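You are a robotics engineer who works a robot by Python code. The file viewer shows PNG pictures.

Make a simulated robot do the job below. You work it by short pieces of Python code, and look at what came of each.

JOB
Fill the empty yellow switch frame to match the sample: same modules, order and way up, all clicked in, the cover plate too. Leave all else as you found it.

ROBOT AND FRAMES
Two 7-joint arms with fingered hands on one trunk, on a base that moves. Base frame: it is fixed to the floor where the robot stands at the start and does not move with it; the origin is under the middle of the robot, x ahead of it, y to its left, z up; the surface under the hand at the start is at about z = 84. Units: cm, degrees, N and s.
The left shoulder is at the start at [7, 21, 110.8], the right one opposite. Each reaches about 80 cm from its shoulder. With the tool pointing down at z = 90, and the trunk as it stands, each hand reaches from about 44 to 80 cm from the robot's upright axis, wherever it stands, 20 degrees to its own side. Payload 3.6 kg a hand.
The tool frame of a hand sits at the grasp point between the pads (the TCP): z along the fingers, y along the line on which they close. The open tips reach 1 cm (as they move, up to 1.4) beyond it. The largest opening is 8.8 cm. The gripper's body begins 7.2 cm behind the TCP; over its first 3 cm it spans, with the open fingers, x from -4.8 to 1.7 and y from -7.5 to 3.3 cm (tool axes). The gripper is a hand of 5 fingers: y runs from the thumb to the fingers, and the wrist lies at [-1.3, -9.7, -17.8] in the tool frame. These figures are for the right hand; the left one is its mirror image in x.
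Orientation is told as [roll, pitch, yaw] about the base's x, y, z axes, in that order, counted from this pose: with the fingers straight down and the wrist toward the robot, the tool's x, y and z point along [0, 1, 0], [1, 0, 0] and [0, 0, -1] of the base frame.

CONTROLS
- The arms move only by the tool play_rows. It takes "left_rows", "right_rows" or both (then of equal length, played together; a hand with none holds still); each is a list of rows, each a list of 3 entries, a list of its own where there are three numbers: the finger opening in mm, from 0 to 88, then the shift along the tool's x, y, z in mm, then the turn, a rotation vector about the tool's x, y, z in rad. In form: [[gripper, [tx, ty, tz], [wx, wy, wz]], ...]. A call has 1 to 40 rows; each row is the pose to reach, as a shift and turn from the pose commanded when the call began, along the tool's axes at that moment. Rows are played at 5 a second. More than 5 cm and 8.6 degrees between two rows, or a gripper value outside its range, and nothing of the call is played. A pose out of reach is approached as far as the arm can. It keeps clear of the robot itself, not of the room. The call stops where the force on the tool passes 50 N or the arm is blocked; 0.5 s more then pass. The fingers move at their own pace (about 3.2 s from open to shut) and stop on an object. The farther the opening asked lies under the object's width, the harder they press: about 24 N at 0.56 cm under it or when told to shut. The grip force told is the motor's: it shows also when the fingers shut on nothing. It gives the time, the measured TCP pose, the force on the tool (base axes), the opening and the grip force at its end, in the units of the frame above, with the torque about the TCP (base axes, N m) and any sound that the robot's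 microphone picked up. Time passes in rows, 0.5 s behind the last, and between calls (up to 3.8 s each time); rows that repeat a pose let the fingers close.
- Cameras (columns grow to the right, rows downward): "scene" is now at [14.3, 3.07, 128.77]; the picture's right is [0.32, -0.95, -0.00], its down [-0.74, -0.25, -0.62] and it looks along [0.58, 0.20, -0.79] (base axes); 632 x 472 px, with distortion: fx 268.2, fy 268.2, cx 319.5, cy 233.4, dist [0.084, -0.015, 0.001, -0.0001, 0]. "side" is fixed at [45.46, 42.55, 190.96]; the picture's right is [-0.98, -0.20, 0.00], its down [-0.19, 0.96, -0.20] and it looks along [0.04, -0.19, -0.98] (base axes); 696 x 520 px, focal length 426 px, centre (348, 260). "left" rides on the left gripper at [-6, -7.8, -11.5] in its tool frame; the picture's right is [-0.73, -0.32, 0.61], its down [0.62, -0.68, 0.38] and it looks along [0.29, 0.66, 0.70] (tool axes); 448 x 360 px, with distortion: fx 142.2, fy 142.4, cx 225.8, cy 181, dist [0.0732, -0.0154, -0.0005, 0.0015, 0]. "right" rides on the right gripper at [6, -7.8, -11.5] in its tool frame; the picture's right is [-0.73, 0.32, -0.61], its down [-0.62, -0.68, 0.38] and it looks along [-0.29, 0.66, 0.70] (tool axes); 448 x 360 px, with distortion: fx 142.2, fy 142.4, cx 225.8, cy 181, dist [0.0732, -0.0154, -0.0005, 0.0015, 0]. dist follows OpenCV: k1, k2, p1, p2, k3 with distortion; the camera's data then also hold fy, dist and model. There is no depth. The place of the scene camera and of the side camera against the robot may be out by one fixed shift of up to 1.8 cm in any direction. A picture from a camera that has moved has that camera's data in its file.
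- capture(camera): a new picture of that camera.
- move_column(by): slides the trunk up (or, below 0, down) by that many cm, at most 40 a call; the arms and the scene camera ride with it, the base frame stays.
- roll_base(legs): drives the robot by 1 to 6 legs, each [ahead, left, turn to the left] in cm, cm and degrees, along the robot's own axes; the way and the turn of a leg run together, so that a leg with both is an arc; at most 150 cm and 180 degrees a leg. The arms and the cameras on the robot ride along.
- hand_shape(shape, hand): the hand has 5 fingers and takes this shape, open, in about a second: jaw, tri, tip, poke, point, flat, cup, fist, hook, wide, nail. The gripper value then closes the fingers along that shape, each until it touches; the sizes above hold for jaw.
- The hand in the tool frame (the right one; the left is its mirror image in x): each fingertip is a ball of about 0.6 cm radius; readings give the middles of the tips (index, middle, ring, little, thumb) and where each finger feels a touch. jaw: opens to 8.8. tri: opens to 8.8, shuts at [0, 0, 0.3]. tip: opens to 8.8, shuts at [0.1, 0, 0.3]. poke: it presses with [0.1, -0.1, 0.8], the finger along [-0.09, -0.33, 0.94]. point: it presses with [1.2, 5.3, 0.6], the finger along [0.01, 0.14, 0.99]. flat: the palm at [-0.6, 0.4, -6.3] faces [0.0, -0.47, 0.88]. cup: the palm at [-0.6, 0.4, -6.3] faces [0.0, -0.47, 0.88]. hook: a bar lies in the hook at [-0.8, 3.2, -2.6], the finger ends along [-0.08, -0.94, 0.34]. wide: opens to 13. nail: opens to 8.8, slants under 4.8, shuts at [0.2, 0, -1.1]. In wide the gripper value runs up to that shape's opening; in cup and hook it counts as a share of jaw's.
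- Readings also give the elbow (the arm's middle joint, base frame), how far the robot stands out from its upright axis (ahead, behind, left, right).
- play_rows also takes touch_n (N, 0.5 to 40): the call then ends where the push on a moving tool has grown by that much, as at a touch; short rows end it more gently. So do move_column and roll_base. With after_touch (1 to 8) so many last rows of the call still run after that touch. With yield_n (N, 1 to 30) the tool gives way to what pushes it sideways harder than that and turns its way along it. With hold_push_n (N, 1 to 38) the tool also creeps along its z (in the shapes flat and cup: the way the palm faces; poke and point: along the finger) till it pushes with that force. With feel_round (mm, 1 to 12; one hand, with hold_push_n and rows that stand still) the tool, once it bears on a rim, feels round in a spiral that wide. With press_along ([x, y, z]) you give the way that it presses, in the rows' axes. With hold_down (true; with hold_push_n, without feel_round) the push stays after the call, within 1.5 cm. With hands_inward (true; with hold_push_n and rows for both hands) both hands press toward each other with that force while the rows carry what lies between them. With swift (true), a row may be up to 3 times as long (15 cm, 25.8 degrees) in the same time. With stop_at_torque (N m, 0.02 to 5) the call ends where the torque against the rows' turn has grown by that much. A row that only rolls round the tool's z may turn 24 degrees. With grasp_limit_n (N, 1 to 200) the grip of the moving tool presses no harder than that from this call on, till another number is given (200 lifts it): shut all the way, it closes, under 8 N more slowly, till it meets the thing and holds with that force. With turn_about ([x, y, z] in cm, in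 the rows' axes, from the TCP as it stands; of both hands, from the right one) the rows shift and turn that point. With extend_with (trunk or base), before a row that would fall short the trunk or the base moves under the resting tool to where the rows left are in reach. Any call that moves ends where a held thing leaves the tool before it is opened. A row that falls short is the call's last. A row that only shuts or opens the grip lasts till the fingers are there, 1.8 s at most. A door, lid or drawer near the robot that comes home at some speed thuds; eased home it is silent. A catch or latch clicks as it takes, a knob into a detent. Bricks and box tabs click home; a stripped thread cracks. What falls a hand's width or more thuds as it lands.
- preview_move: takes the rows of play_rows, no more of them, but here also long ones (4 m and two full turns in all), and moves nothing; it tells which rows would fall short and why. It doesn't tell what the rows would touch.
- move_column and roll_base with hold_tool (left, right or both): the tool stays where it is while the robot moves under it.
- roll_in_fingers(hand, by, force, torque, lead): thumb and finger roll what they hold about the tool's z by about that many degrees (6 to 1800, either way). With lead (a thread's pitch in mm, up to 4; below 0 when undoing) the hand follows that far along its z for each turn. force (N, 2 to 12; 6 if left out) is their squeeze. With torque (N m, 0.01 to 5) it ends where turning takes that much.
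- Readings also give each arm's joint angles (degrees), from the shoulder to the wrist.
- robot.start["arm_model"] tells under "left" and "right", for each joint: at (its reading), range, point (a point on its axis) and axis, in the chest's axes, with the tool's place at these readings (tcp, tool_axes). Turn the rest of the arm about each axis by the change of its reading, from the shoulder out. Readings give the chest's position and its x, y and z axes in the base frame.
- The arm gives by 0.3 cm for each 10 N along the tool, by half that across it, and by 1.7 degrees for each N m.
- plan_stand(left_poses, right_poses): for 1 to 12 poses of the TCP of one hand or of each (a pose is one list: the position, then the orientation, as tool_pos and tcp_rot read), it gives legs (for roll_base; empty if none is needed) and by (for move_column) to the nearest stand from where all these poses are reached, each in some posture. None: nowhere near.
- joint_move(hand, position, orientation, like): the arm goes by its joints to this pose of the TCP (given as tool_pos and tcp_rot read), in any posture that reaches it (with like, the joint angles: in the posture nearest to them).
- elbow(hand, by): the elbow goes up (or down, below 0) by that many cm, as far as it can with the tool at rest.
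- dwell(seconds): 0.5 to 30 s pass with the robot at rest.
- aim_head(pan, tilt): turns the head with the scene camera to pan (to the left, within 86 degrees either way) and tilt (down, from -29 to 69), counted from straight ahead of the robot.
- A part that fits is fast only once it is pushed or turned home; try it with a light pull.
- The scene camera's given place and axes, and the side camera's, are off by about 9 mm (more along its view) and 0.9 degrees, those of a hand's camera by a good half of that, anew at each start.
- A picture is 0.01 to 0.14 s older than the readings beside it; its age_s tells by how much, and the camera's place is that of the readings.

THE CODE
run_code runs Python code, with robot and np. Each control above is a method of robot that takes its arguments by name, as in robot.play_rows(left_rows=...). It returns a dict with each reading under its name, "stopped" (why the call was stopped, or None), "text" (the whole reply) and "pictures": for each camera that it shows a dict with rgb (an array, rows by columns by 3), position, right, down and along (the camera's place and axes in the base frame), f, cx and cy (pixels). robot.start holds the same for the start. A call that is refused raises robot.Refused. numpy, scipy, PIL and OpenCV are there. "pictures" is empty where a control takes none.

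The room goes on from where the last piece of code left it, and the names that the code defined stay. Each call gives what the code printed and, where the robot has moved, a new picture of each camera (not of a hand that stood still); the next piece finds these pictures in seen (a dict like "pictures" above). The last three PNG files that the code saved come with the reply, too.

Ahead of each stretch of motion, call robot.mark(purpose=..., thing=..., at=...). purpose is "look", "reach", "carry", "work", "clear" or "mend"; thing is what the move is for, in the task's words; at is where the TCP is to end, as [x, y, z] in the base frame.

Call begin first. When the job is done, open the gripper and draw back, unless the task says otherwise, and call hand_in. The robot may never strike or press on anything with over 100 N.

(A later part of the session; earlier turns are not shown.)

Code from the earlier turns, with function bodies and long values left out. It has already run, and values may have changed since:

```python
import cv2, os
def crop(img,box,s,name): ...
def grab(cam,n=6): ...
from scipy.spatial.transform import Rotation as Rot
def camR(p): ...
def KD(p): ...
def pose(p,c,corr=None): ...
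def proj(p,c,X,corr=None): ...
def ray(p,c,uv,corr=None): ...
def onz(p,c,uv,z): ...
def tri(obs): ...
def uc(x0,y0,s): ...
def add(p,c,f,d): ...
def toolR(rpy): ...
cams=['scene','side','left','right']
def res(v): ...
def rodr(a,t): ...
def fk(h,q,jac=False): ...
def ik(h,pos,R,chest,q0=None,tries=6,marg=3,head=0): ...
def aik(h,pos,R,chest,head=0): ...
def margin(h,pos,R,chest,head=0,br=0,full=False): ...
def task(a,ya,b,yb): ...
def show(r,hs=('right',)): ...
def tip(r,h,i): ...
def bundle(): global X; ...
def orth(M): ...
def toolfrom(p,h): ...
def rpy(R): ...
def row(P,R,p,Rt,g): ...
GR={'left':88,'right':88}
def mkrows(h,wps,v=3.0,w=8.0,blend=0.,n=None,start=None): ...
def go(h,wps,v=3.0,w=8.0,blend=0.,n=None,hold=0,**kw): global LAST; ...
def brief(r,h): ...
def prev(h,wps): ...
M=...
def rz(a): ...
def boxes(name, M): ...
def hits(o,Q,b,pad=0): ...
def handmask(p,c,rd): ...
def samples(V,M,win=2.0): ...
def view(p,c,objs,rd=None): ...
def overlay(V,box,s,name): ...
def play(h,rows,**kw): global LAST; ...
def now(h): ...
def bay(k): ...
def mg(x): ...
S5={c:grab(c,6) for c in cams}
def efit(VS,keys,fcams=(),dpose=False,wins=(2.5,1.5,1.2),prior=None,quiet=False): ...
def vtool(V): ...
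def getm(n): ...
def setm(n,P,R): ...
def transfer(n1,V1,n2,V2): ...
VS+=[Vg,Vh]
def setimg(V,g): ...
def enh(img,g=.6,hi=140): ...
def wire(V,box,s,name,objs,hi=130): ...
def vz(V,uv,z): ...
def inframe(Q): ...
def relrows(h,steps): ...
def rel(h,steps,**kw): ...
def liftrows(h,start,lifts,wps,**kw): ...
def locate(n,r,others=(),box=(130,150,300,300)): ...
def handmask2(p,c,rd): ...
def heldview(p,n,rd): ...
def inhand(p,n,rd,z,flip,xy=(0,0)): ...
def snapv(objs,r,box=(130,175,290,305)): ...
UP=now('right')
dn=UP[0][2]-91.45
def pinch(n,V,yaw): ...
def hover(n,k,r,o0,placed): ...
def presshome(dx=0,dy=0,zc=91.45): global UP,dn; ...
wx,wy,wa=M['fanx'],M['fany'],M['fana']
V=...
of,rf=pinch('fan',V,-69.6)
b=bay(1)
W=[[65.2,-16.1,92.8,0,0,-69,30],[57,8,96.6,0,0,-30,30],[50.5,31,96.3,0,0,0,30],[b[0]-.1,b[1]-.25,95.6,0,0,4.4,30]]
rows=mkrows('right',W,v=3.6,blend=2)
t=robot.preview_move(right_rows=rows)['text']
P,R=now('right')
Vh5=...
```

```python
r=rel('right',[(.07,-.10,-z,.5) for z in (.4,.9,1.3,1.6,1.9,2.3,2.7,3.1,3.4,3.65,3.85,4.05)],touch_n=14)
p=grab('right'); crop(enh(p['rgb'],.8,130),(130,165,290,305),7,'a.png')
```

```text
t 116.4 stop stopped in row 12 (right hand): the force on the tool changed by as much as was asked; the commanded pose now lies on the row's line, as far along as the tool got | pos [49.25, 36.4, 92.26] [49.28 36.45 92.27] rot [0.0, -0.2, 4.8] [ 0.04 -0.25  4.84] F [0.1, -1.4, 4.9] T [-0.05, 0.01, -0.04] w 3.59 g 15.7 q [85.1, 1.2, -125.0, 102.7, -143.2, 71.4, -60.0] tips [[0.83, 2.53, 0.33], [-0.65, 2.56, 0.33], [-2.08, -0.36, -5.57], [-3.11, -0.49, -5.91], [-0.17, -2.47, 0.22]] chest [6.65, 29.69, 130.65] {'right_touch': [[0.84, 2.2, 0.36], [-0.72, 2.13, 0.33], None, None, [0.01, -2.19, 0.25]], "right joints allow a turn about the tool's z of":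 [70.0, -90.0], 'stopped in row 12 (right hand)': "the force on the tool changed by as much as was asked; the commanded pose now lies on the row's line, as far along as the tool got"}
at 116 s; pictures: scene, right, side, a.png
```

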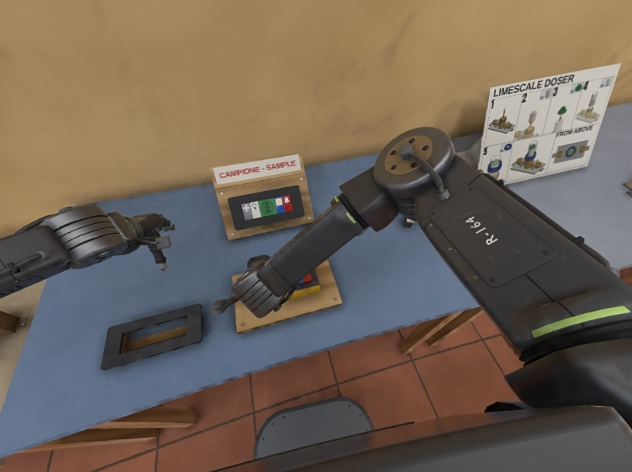

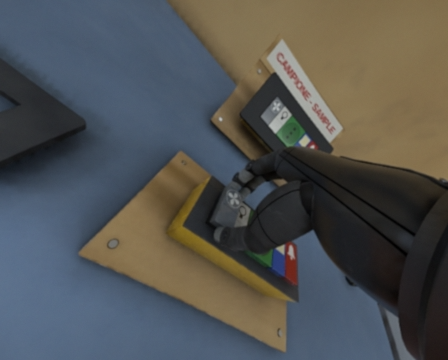

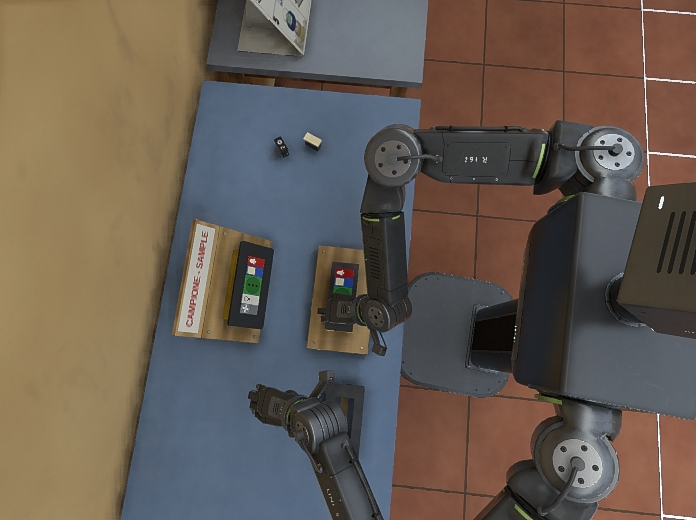

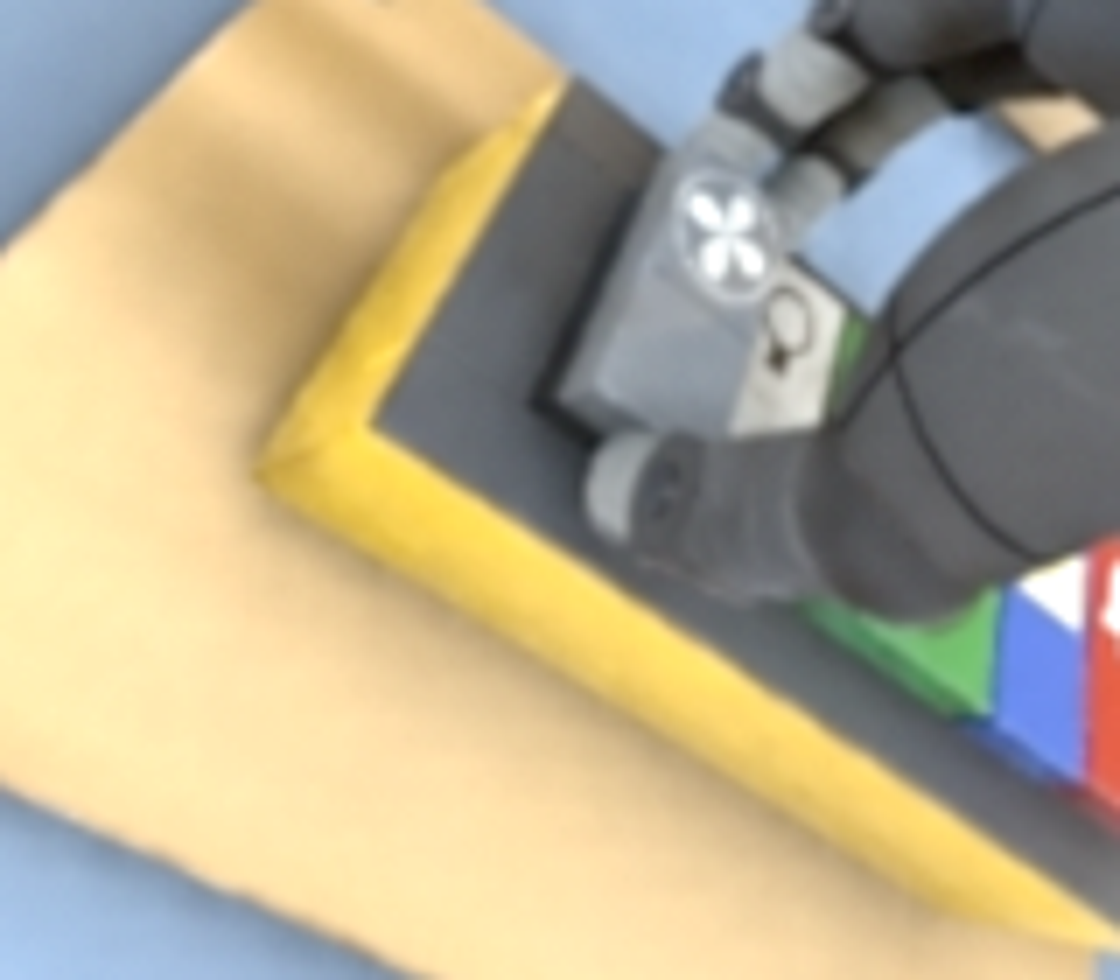

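```python
robot.mark(purpose='work',thing='grey fan switch module',at=[b[0],b[1],92.4])
r=presshome(0,.28,91.5)
```

```text
t 120.0 stop None | pos [49.31, 36.62, 93.94] [49.25 36.68 93.88] rot [0.1, -0.1, 4.8] [ 0.07 -0.1   4.82] F [-0.6, 0.0, -0.7] T [-0.03, 0.03, 0.0] w 0.0 g 3.4 q [87.1, 1.7, -123.5, 104.7, -141.3, 72.4, -60.6] tips [[0.62, -0.03, 0.28], [-0.62, 0.2, 0.32], [-2.04, -0.55, -4.69], [-3.15, -0.68, -5.17], [-0.12, -0.6, 0.36]] chest [6.69, 29.72, 130.66] {"right joints allow a turn about the tool's z of": [70.0, -90.0]}
t 122.4 stop None | pos [48.91, 36.74, 92.53] [49.   36.79 92.59] rot [0.3, -0.2, 5.0] [ 0.22 -0.21  5.  ] F [-7.1, -1.8, 24.5] T [-0.03, 0.18, 0.01] w 0.0 g 16.0 q [85.0, 0.8, -124.6, 102.1, -142.7, 71.0, -60.6] tips [[0.37, -0.06, 0.27], [-0.7, 0.07, 0.24], [-2.12, -0.44, -5.47], [-3.11, -0.44, -5.89], [-0.2, -0.39, 0.09]] chest [6.27, 29.59, 130.65] {'right_touch': [None, None, None, None, [-0.16, -0.33, 0.48]], "right joints allow a turn about the tool's z of": [60.0, -90.0], 'heard': 'snap'}
at 122 s; pictures: scene, right, side, a.png
```

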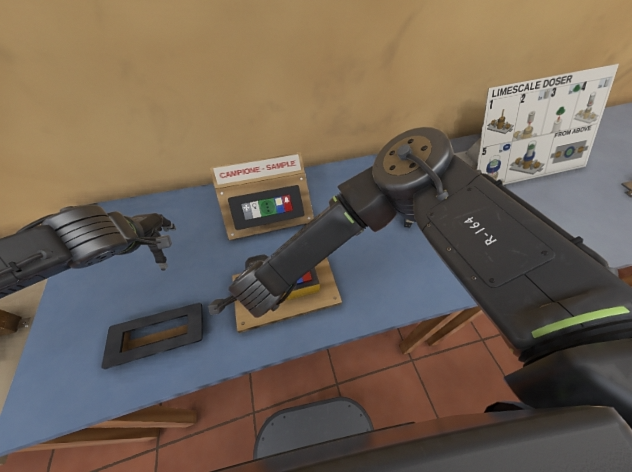

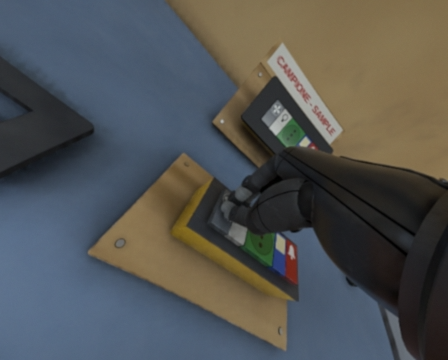

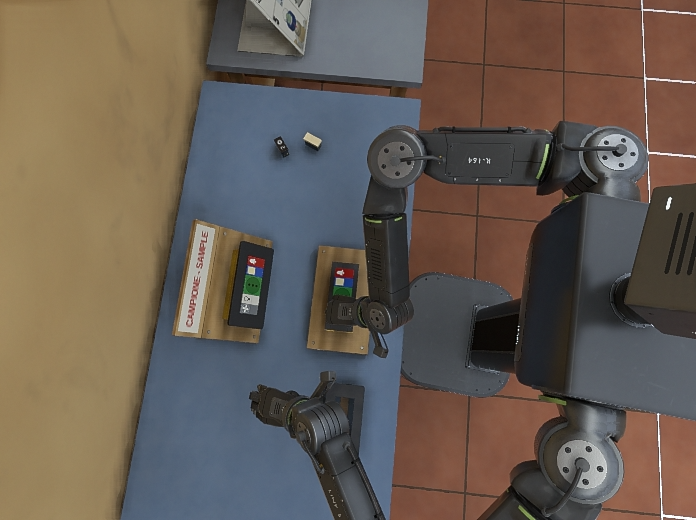

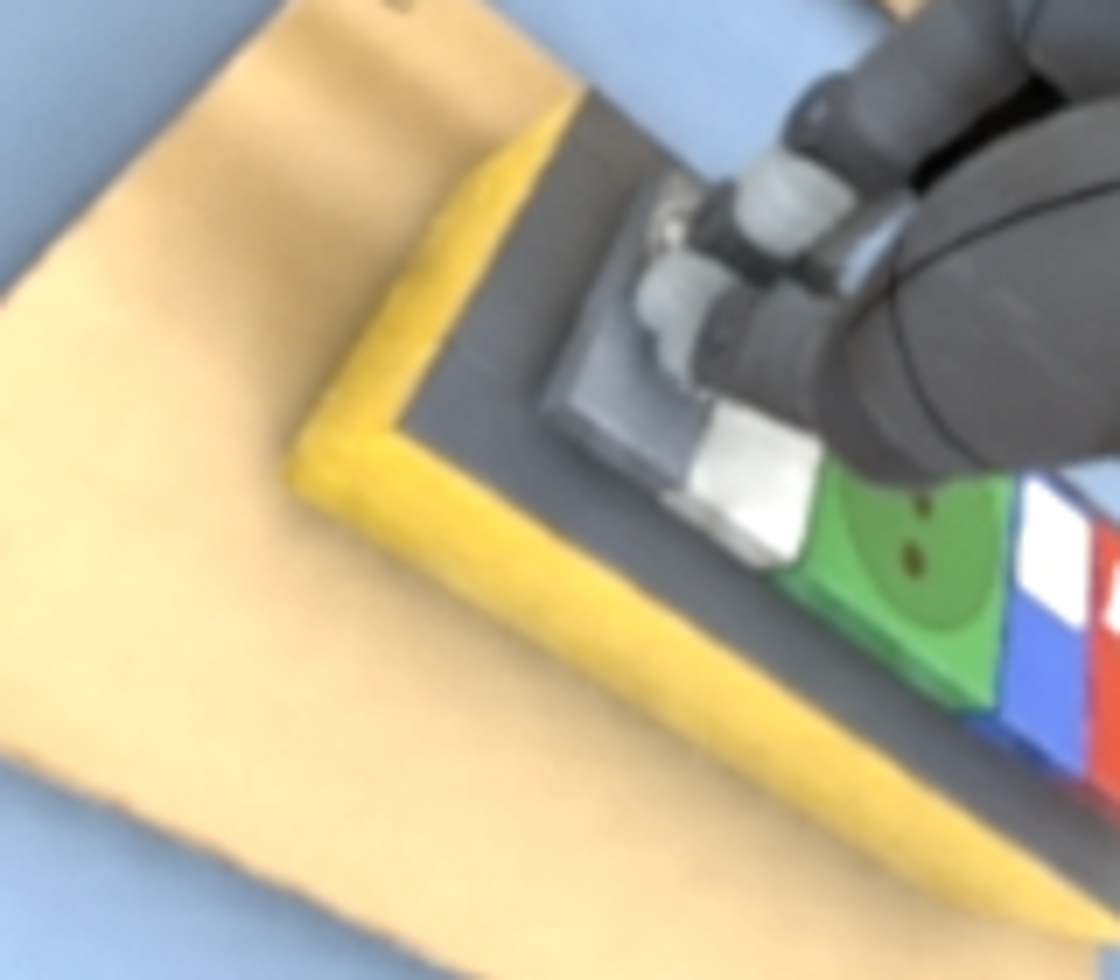

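```python
rr=liftrows('right',(UP[0]-[0,0,dn],UP[1]),[1.2,2.8],[[50.5,11,97,0,0,40,0]],v=3.2,blend=2)
lr=mkrows('left',[[M['px'],M['py']-.4,91,0,0,M['pa'],88]],n=len(rr),blend=2)
t=robot.preview_move(right_rows=rr,left_rows=lr)['text']; print(len(rr),t)
if t.startswith('every'):
    robot.mark(purpose='reach',thing='cover plate',at=[M['px'],M['py']-.4,86.8])
    r=robot.play_rows(right_rows=rr,left_rows=lr); LAST=r; brief(r,'right')
    r=robot.hand_shape(shape='wide',hand='left'); LAST=r; brief(r,'left'); GR['left']=130
    S6={c:grab(c,6) for c in cams}; RD6=r
    prev('left',[[44,60.5,86.5,0,0,5.3],[44,60.5,91,0,0,5.3],[47,47,94,0,0,5.3],[49.8,31,93.5,0,0,5.3],[49.8,31,90.5,0,0,5.3]])
    crop(enh(S6['right']['rgb'],.8,150),(40,60,240,220),6,'a.png'); crop(enh(S6['left']['rgb'],.8,130),(130,110,448,360),3.5,'b.png')
```

```text
13 every row is in reach
left fingertips at the last pose, as now bent (base frame): [[49.0, 60.3, 90.9], [48.9, 61.7, 90.8], [48.8, 63.1, 91.1], [48.5, 64.4, 92.7], [39.1, 59.9, 91.0]]
right fingertips at the last pose, as now bent (base frame): [[50.2, 11.3, 96.8], [51.1, 10.4, 96.9], [51.6, 9.0, 102.5], [52.2, 8.3, 103.0], [50.4, 10.5, 97.0]]
t 126.3 stop None | pos [50.51, 10.91, 97.11] [50.56 10.97 97.15] rot [0.1, 0.0, 40.0] [ 0.11 -0.   40.04] F [1.7, -0.1, 0.3] T [-0.02, -0.02, 0.0] w 0.0 g 2.9 q [90.8, 62.6, -123.6, 121.0, -135.7, 30.1, -137.0] tips [[0.78, -0.02, 0.27], [-0.83, 0.28, 0.24], [-2.06, -0.51, -5.22], [-3.13, -0.6, -5.6], [-0.11, -0.51, 0.11]] chest [6.58, 29.59, 130.76] {"left joints allow a turn about the tool's z of": [30.0, -30.0], "right joints allow a turn about the tool's z of": [320.0, -10.0]}
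t 127.2 stop None | pos [44.24, 60.45, 91.0] [44.27 60.52 90.9 ] rot [-0.1, -0.1, 5.1] [-0.04 -0.12  5.15] F [-0.2, -0.3, -0.4] T [0.01, -0.01, 0.01] w 12.89 g 0.1 q [51.2, 79.7, -98.3, 127.3, 7.6, -50.6, 90.4] tips [[-0.43, 6.94, -1.1], [0.94, 6.92, -1.04], [2.28, 6.96, -1.21], [3.74, 6.32, -2.89], [0.06, -7.03, -1.17]] chest [6.58, 29.6, 130.76] {}
every row is in reach
left fingertips at the last pose, as now bent (base frame): [[56.6, 31.0, 91.7], [56.5, 32.4, 91.6], [56.4, 33.8, 91.9], [55.6, 35.3, 93.5], [42.7, 30.3, 91.8]]
at 127 s; pictures: scene, right, left, side, a.png, b.png
```

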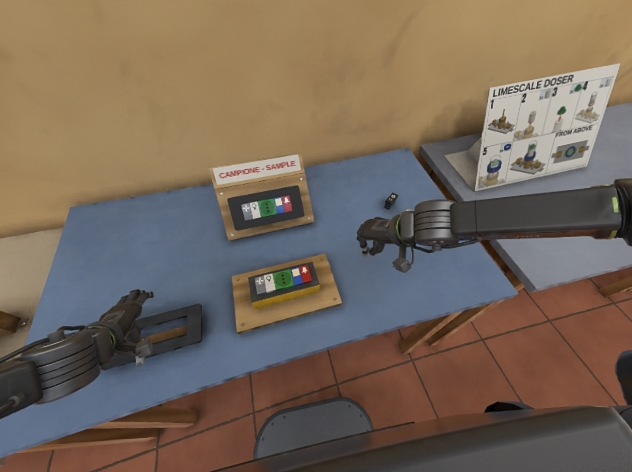

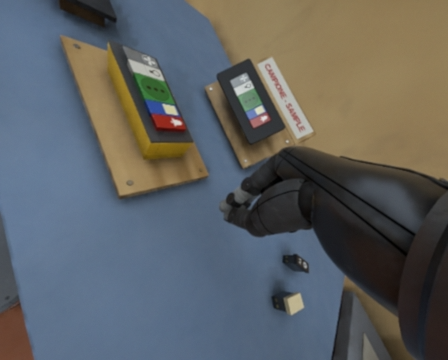

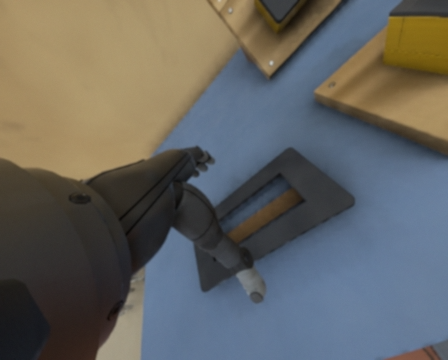

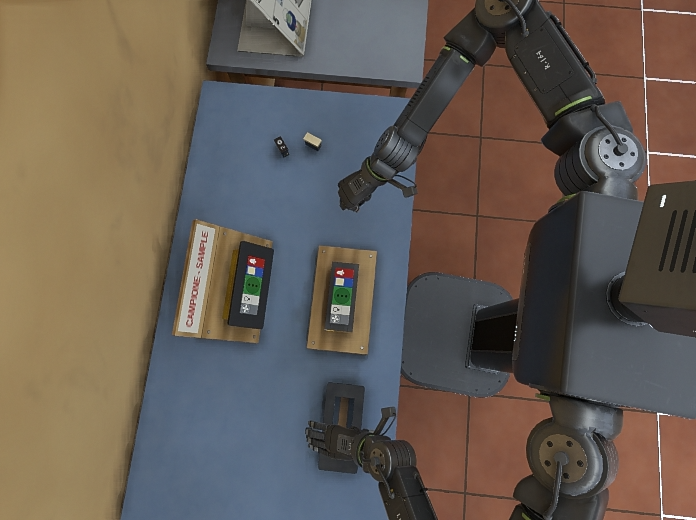

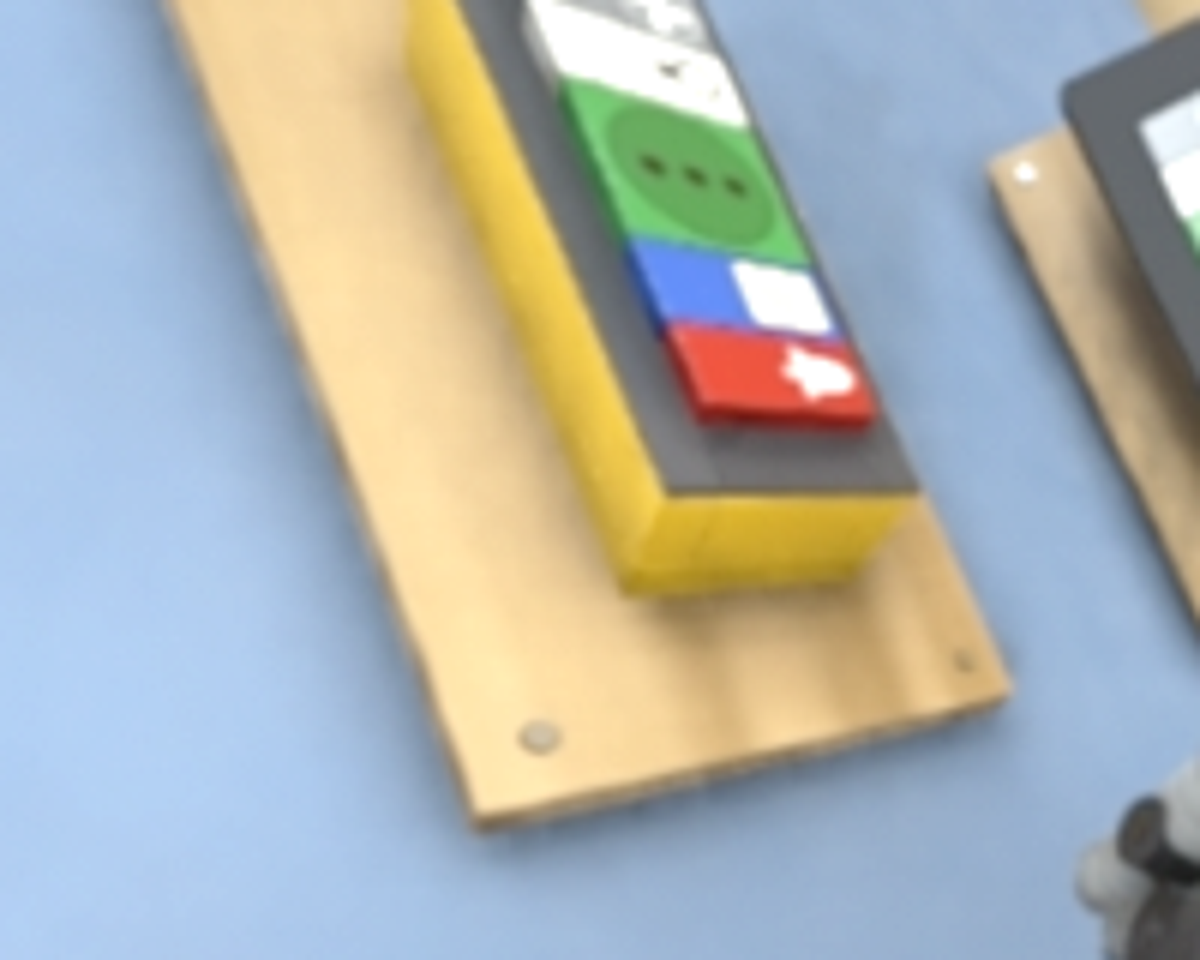

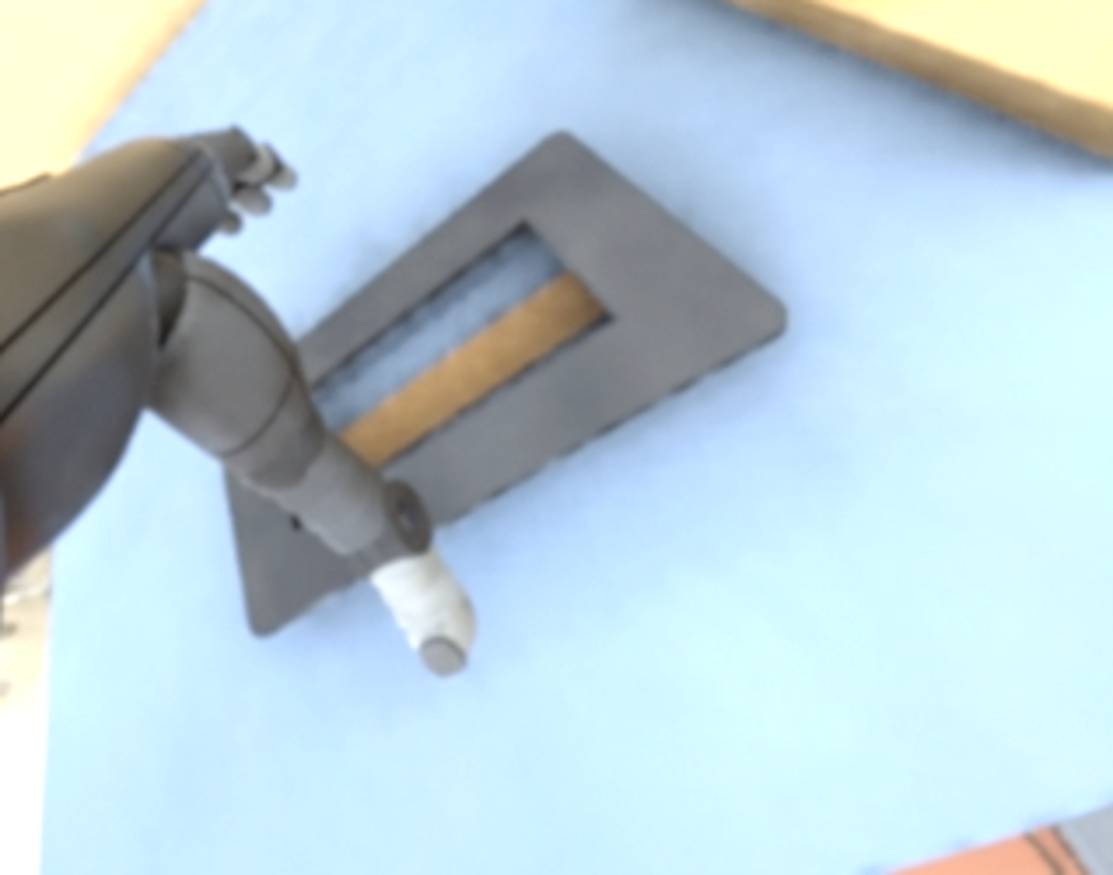

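```python
Vl=view(S6['left'],'left',['frame','plate'],RD6); cv2.line(Vl['mask'],(257,295),(195,215),1,36)
efit([Vl],[],(),True); print(vtool(Vl)[0],rpy(vtool(Vl)[1]))
Vs=view(S5['scene'],'scene',['frame','plate']); Vr=view(Vh5['p'],'right',['frame','plate']); Vr['mask']=Vh5['mask']
efit([Vl,VS[0],VS[1],VS[3],VS[5],VS[6],Vs,Vr][:1]+[dict(V,objs=[o for o in V['objs'] if o in('frame','plate','cream','red0')]) for V in (VS[0],VS[1],VS[3],VS[5],VS[6],Vs,Vr)],['px','py','pa','pz','phx','phy','pt','whx','why'],('left',),True)
P,R=vtool(Vl); print(P,rpy(R)); overlay(Vl,(130,0,448,330),3,'a.png')
tg=np.array([M['px'],M['py'],88])-.45*rz(M['pa'])[:,1]; d=tg-P; w=np.degrees(Rot.from_matrix(toolR([0,0,M['pa']])@R.T).as_rotvec())
r=rel('left',[(d[0],d[1],d[2]*t,w,100) for t in (.15,.35,.55,.75,.9,1)])
```

```text
n 152 med 0.117 
left [-0.02 -0.06 -0.18 -0.03  0.06  0.06]
[44.22 60.51 90.94] [ 0.02 -0.07  5.15]
n 1943 med 0.109 px=44.04(0.01) py=60.94(0.01) pa=5.31(0.05) pz=87.04(0.02) phx=4.50(0.01) phy=9.71(0.01) pt=0.69(0.02) whx=2.26(0.01) why=6.67(0.01)
left [-0.33 -0.   -0.59 -0.33  0.06  0.16] [0.05 0.05 0.05 0.09 0.1  0.08]
left [-0.01 -0.06 -0.12 -0.05  0.    0.05]
scene [ 0.   -0.    0.04  0.03  0.01  0.  ]
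scene [-0.01  0.05 -0.02 -0.04 -0.05 -0.02]
side [-0.  0.  0. -0. -0. -0.]
left [ 0.04  0.1   0.11 -0.07 -0.01 -0.03]
left [-0.05 -0.05 -0.01  0.08  0.02 -0.  ]
scene [-0.02  0.01 -0.04 -0.06 -0.    0.04]
right [-0.1   0.08  0.07 -0.03  0.01 -0.13]
[44.25 60.54 90.9 ] [ 0.06 -0.09  5.2 ]
t 129.0 stop None | pos [43.72, 60.34, 88.18] [43.86 60.39 88.14] rot [-0.1, -0.1, 5.6] [-0.05 -0.05  5.57] F [0.7, -0.1, -0.4] T [0.0, -0.02, 0.04] w 9.99 g 0.1 q [47.6, 76.3, -98.9, 123.0, 2.7, -49.7, 94.7] tips [[-0.48, 5.48, -0.15], [0.93, 5.53, 0.01], [2.33, 5.71, -0.34], [3.63, 5.18, -1.85], [-0.04, -5.58, -0.17]] chest [6.58, 29.59, 130.76] {"left joints allow a turn about the tool's z of": [40.0, -40.0]}
at 129 s; pictures: scene, left, side, a.png
```

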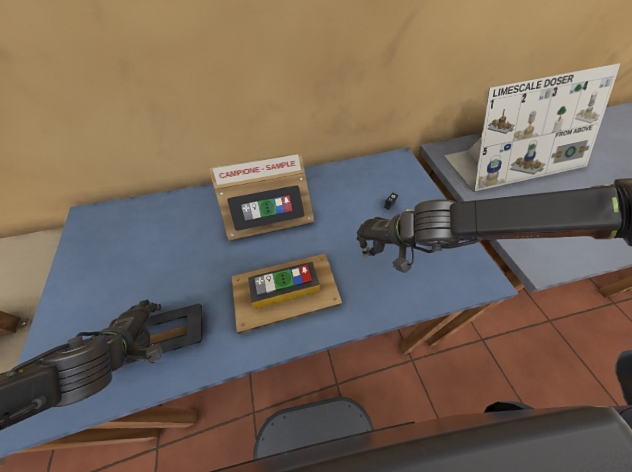

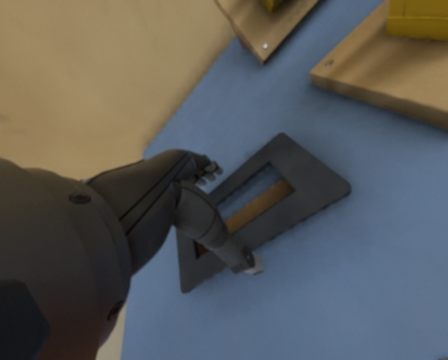

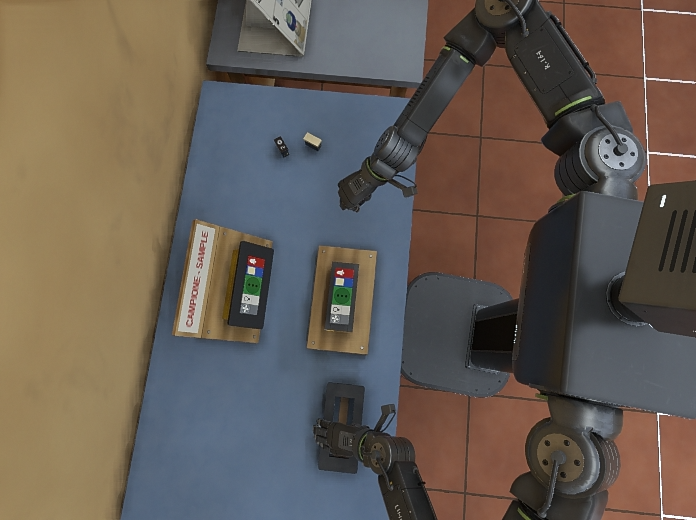

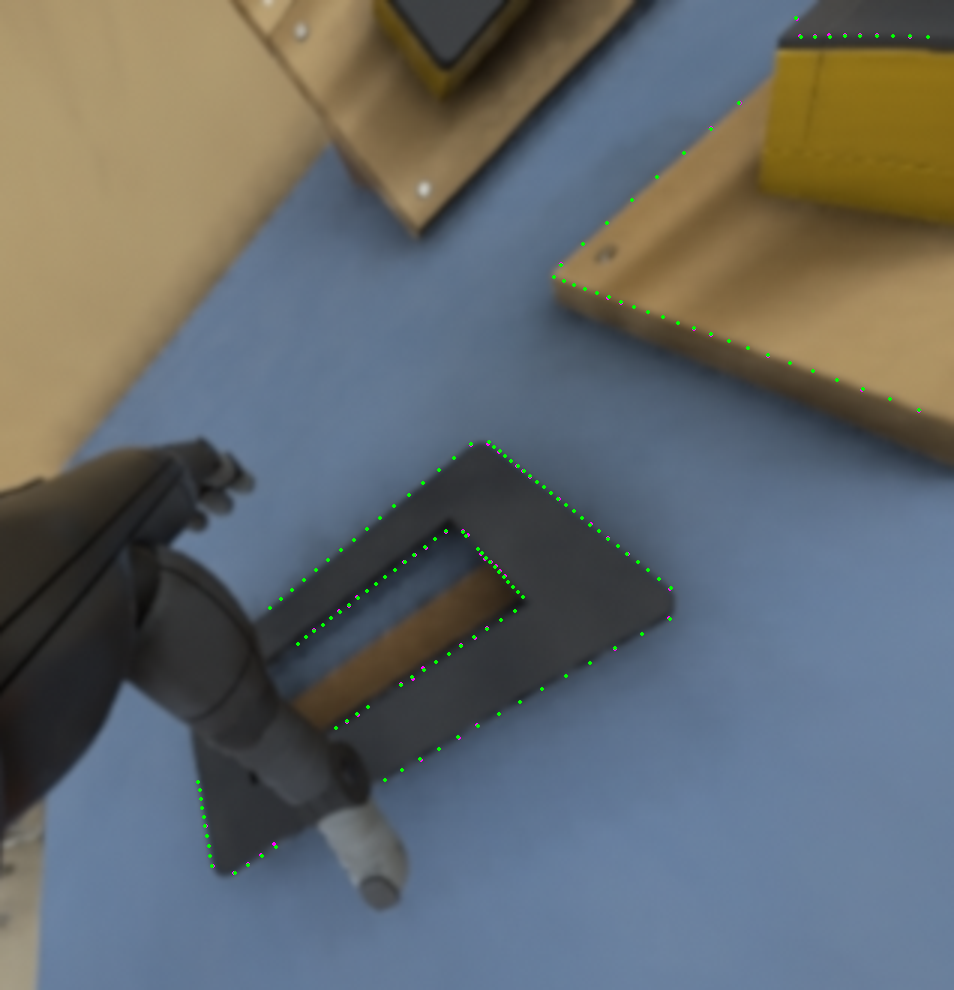

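```python
def lview(objs,r,n=6):
    p=grab('left',n); V=view(p,'left',objs,r); P,R=toolfrom(p,'left'); t=proj(p,'left',P+R@np.array(r['left_fingertips'][4]))[0]
    cv2.line(V['mask'],(int(t[0])-3,int(t[1])-2),(195,215),1,34); return V
V=lview(['frame','plate'],r); efit([V],[],(),True); P,R=vtool(V); print(P,rpy(R))
tg[2]=86.85; d=tg-P; w=np.degrees(Rot.from_matrix(toolR([0,0,M['pa']])@R.T).as_rotvec())
r=rel('left',[(d[0],d[1],d[2]*t,w,100) for t in (.4,.8,1,1)]+[(d[0],d[1],d[2],w,76)]*2,grasp_limit_n=16)
setm('plateg',np.array([M['px'],M['py'],M['pz']]),rz(M['pa']))
Vpg=lview(['frame','plateg'],r); efit([Vpg],['plateg'+k for k in 'xya'],(),True); P,R=vtool(Vpg); print(P,rpy(R),R.T@(getm('plateg')[0]-P))
overlay(Vpg,(150,100,380,310),5,'a.png')
```

```text
n 128 med 0.105 
left [ 0.04 -0.    0.1  -0.11  0.03 -0.07]
[44.02 60.45 88.  ] [-0.03  0.07  5.64]
t 131.4 stop None | pos [43.81, 60.47, 87.2] [43.9  60.46 87.11] rot [-0.2, -0.1, 5.1] [-0.15 -0.05  5.12] F [1.9, 0.0, 3.8] T [-0.04, -0.02, 0.01] w 8.14 g 16.0 q [46.5, 75.3, -99.0, 121.0, 1.2, -48.4, 95.5] tips [[-0.54, 4.98, 0.22], [1.06, 4.84, 0.28], [2.3, 4.82, -0.05], [3.63, 4.5, -1.32], [-0.01, -4.88, 0.09]] chest [6.58, 29.57, 130.76] {'left_mean force': [0.09, -0.01, 0.82], 'left_touch': [[-0.53, 4.42, -0.14], [1.02, 4.49, 0.27], [2.32, 4.38, 0.07], None, [0.05, -4.45, -0.11]], 'right_mean force': [-0.15, 0.01, 0.23], "left joints allow a turn about the tool's z of": [40.0, -40.0]}
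n 125 med 0.119 plategx=43.86(0.05) plategy=60.92(0.02) platega=5.54(0.11)
left [-0.03  0.    0.08 -0.05 -0.02 -0.06]
[44.02 60.51 86.98] [-0.1   0.02  5.22] [ 0.43 -0.12 -0.05]
at 131 s; pictures: scene, left, side, a.png
```

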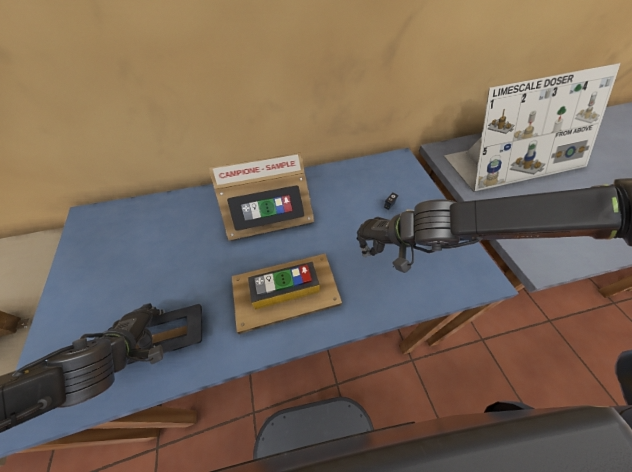

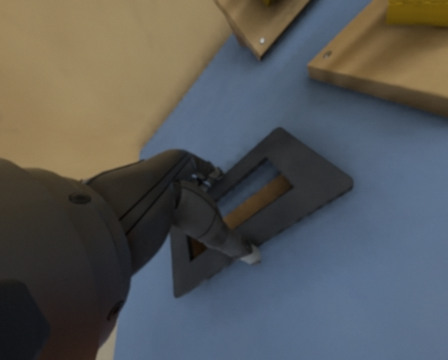

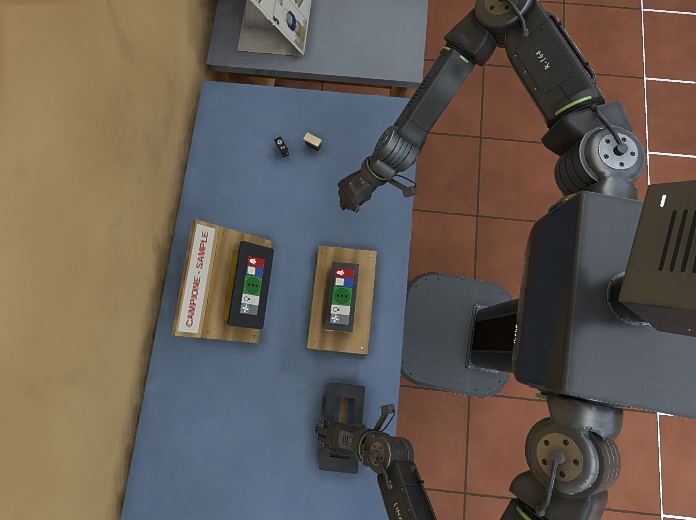

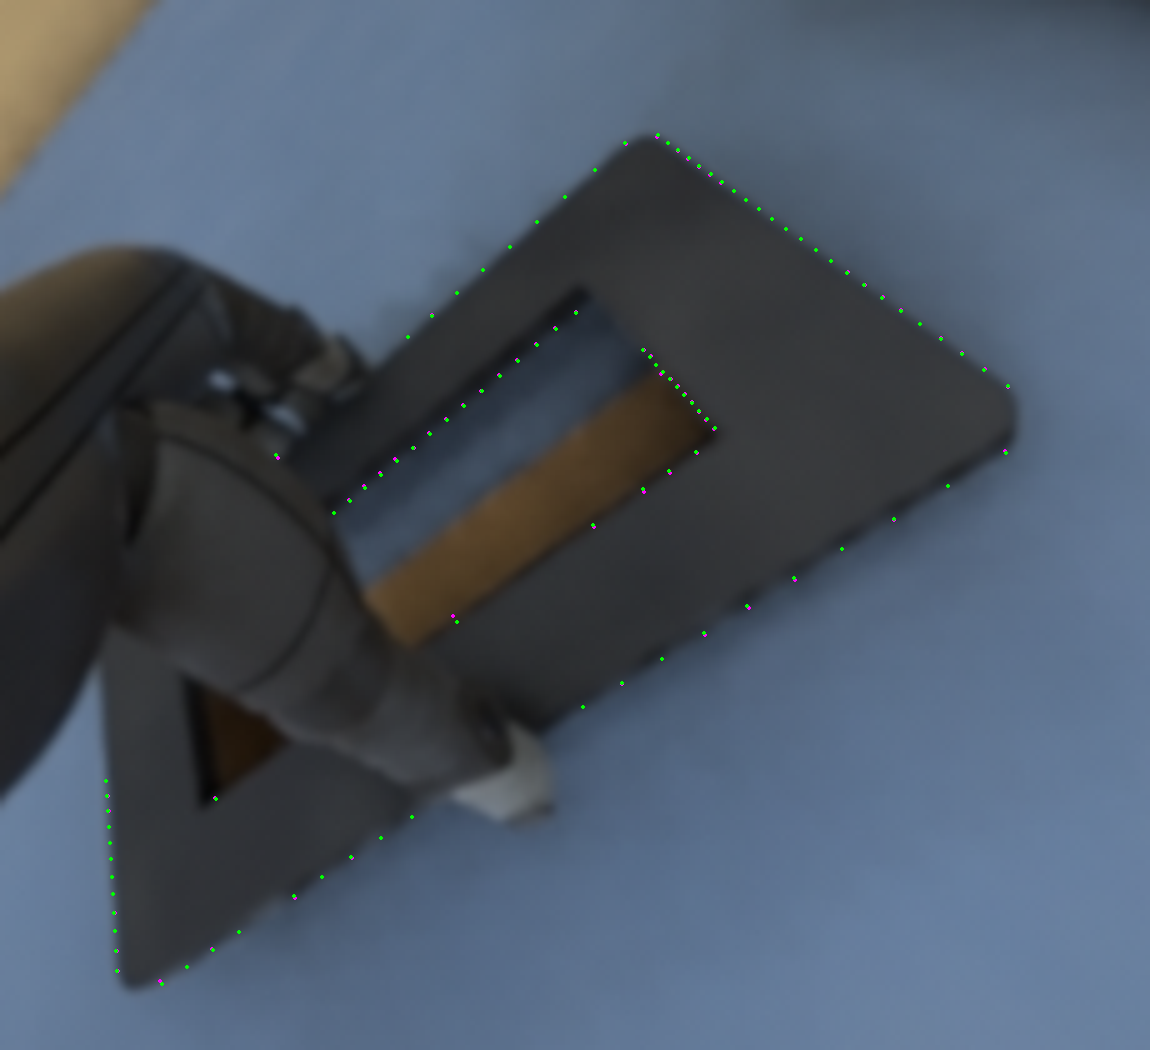

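```python
robot.mark(purpose='carry',thing='cover plate',at=[49.9,30.95,91.4])
r=rel('left',[(0,0,z) for z in (.3,.8,1.5,2.2)])
V=lview(['frame','plateh'],r); transfer('plateg',Vpg,'plateh',V); efit([V],['plateh'+k for k in 'xyzrpa'],(),True,wins=(4,2.5,1.5,1.2)); P,R=vtool(V); print(P,rpy(R),R.T@(getm('plateh')[0]-P))
overlay(V,(150,100,380,310),5,'a.png'); Vp1=V
```

```text
t 132.7 stop None | pos [43.91, 60.42, 89.14] [43.96 60.46 89.13] rot [-0.2, 0.0, 5.1] [-0.13  0.05  5.1 ] F [-0.6, -0.1, 0.4] T [-0.02, 0.0, -0.04] w 8.14 g 15.7 q [48.1, 77.8, -97.9, 124.6, 4.5, -49.6, 92.6] tips [[-0.6, 4.78, 0.27], [0.96, 4.82, 0.28], [2.3, 4.82, -0.05], [3.63, 4.5, -1.32], [-0.01, -4.88, 0.09]] chest [6.57, 29.6, 130.76] {'left_touch': [[-0.39, 4.43, 0.26], [0.88, 4.44, 0.29], [2.33, 4.44, -0.04], None, [-0.02, -4.49, 0.06]], "left joints allow a turn about the tool's z of": [30.0, -30.0]}
in hand [ 0.43 -0.12 -0.05]
n 135 med 0.177 platehx=43.80(0.06) platehy=61.02(0.03) platehz=89.06(0.06) platehr=5.47(0.27) platehp=0.64(0.32) plateha=4.55(0.12)
left [-0.01  0.06  0.05 -0.06 -0.04  0.03]
[43.99 60.58 89.07] [0.   0.14 5.14] [ 0.45 -0.15  0.01]
at 133 s; pictures: scene, left, side, a.png
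```

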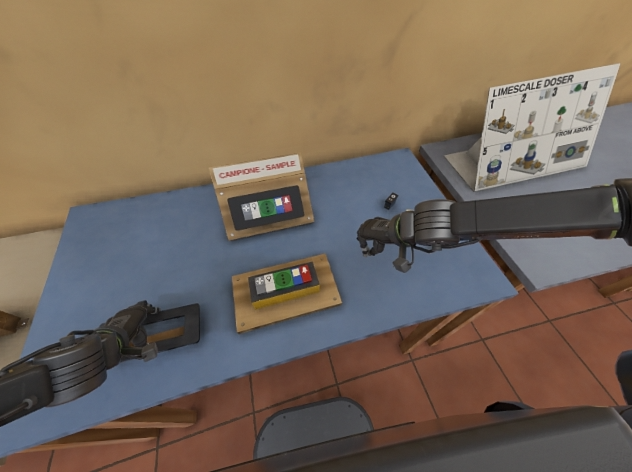

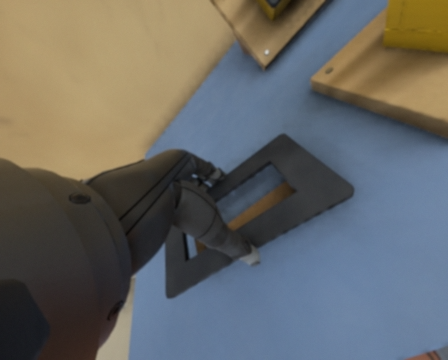

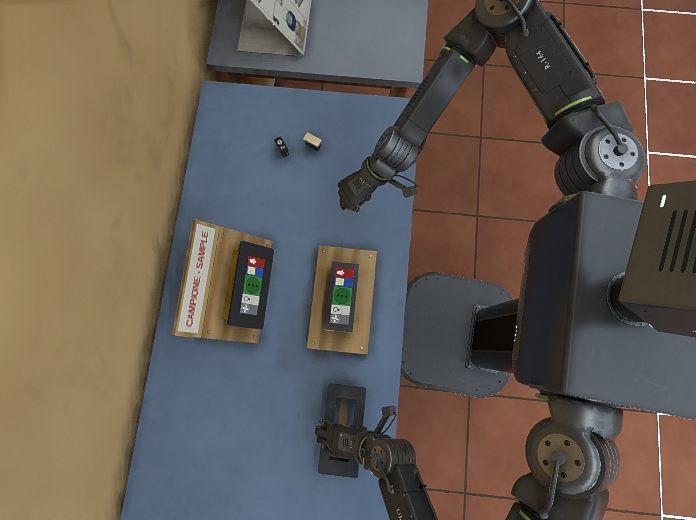

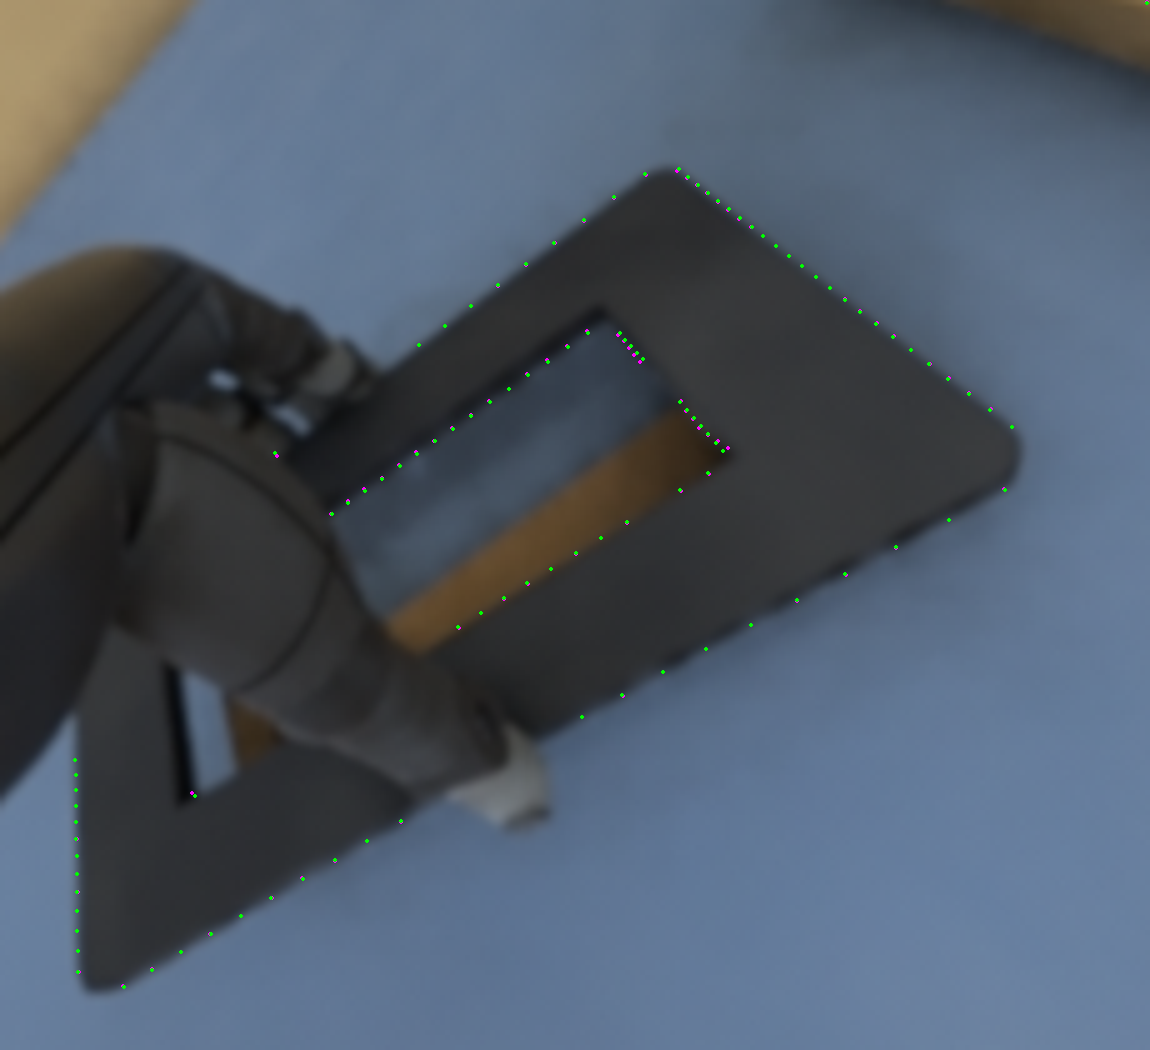

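```python
def tooltarget(V,n,z):
    P,R=vtool(V); Pm,Rm=getm(n); D=rz(M['fa'])@Rm.T
    return np.array([M['fx'],M['fy'],z])+D@(P-Pm),D@R
Pt,Rt=tooltarget(Vp1,'plateh',93.2); e=rpy(Rt); print(Pt,e)
W=[[45,55.5,94.3,e[0]*.7,e[1]*.7,e[2],76],[49,36,94.3,*e,76],[*Pt,*e,76]]
rows=mkrows('left',W,v=2.6,blend=3); t=robot.preview_move(left_rows=rows)['text']; print(len(rows),t)
if t.startswith('every'):
    r=play('left',rows); S7={c:grab(c,6) for c in ('scene','side','right')}; RD7=r
    setm('fani',np.r_[bay(1),91.6],rz(M['fa'])); placed=['redi','bluei','greeni','whitei','fani']
    setm('plate1',*getm('plateh'))
    V=lview(['frame','plateh'],r); transfer('plate1',Vp1,'plateh',V); efit([V],['plateh'+k for k in 'xyzrpa'],(),True,wins=(4,2.5,1.5,1.2)); P,R=vtool(V); print(P,rpy(R),R.T@(getm('plateh')[0]-P)); Vp2=V
    overlay(V,(140,100,420,345),4,'a.png')
```

```text
[50.02 30.91 93.26] [-5.47 -0.44  6.02]
16 every row is in reach
left fingertips at the last pose, as now bent (base frame): [[54.8, 30.7, 93.1], [54.6, 32.2, 92.9], [54.5, 33.6, 93.1], [54.0, 35.0, 94.4], [45.1, 30.3, 93.1]]
t 136.9 stop None | pos [49.97, 30.81, 93.44] [50.04 30.84 93.35] rot [-5.3, -0.3, 6.1] [-5.24 -0.3   6.11] F [0.4, -0.1, -0.5] T [-0.04, 0.03, -0.01] w 8.08 g 16.5 q [73.4, 22.9, -111.7, 114.2, 25.2, -80.3, 115.9] tips [[-0.48, 4.82, 0.23], [0.96, 4.82, 0.28], [2.33, 4.66, 0.03], [3.63, 4.5, -1.32], [-0.08, -4.95, 0.01]] chest [6.69, 29.47, 130.64] {'left_touch': [[-0.42, 4.34, 0.17], [0.8, 4.44, 0.29], [2.31, 4.24, -0.07], None, [-0.14, -4.48, 0.06]], "left joints allow a turn about the tool's z of": [360.0, -70.0]}
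in hand [ 0.45 -0.15  0.01]
n 164 med 0.1 platehx=49.96(0.02) platehy=31.22(0.03) platehz=93.13(0.03) platehr=0.89(0.21) platehp=-0.01(0.27) plateha=6.71(0.10)
left [ 0.04 -0.03  0.05 -0.    0.01 -0.1 ]
[50.15 30.84 93.22] [-5.26 -0.32  6.19] [ 0.4  -0.16  0.05]
at 137 s; pictures: scene, left, side, a.png
```

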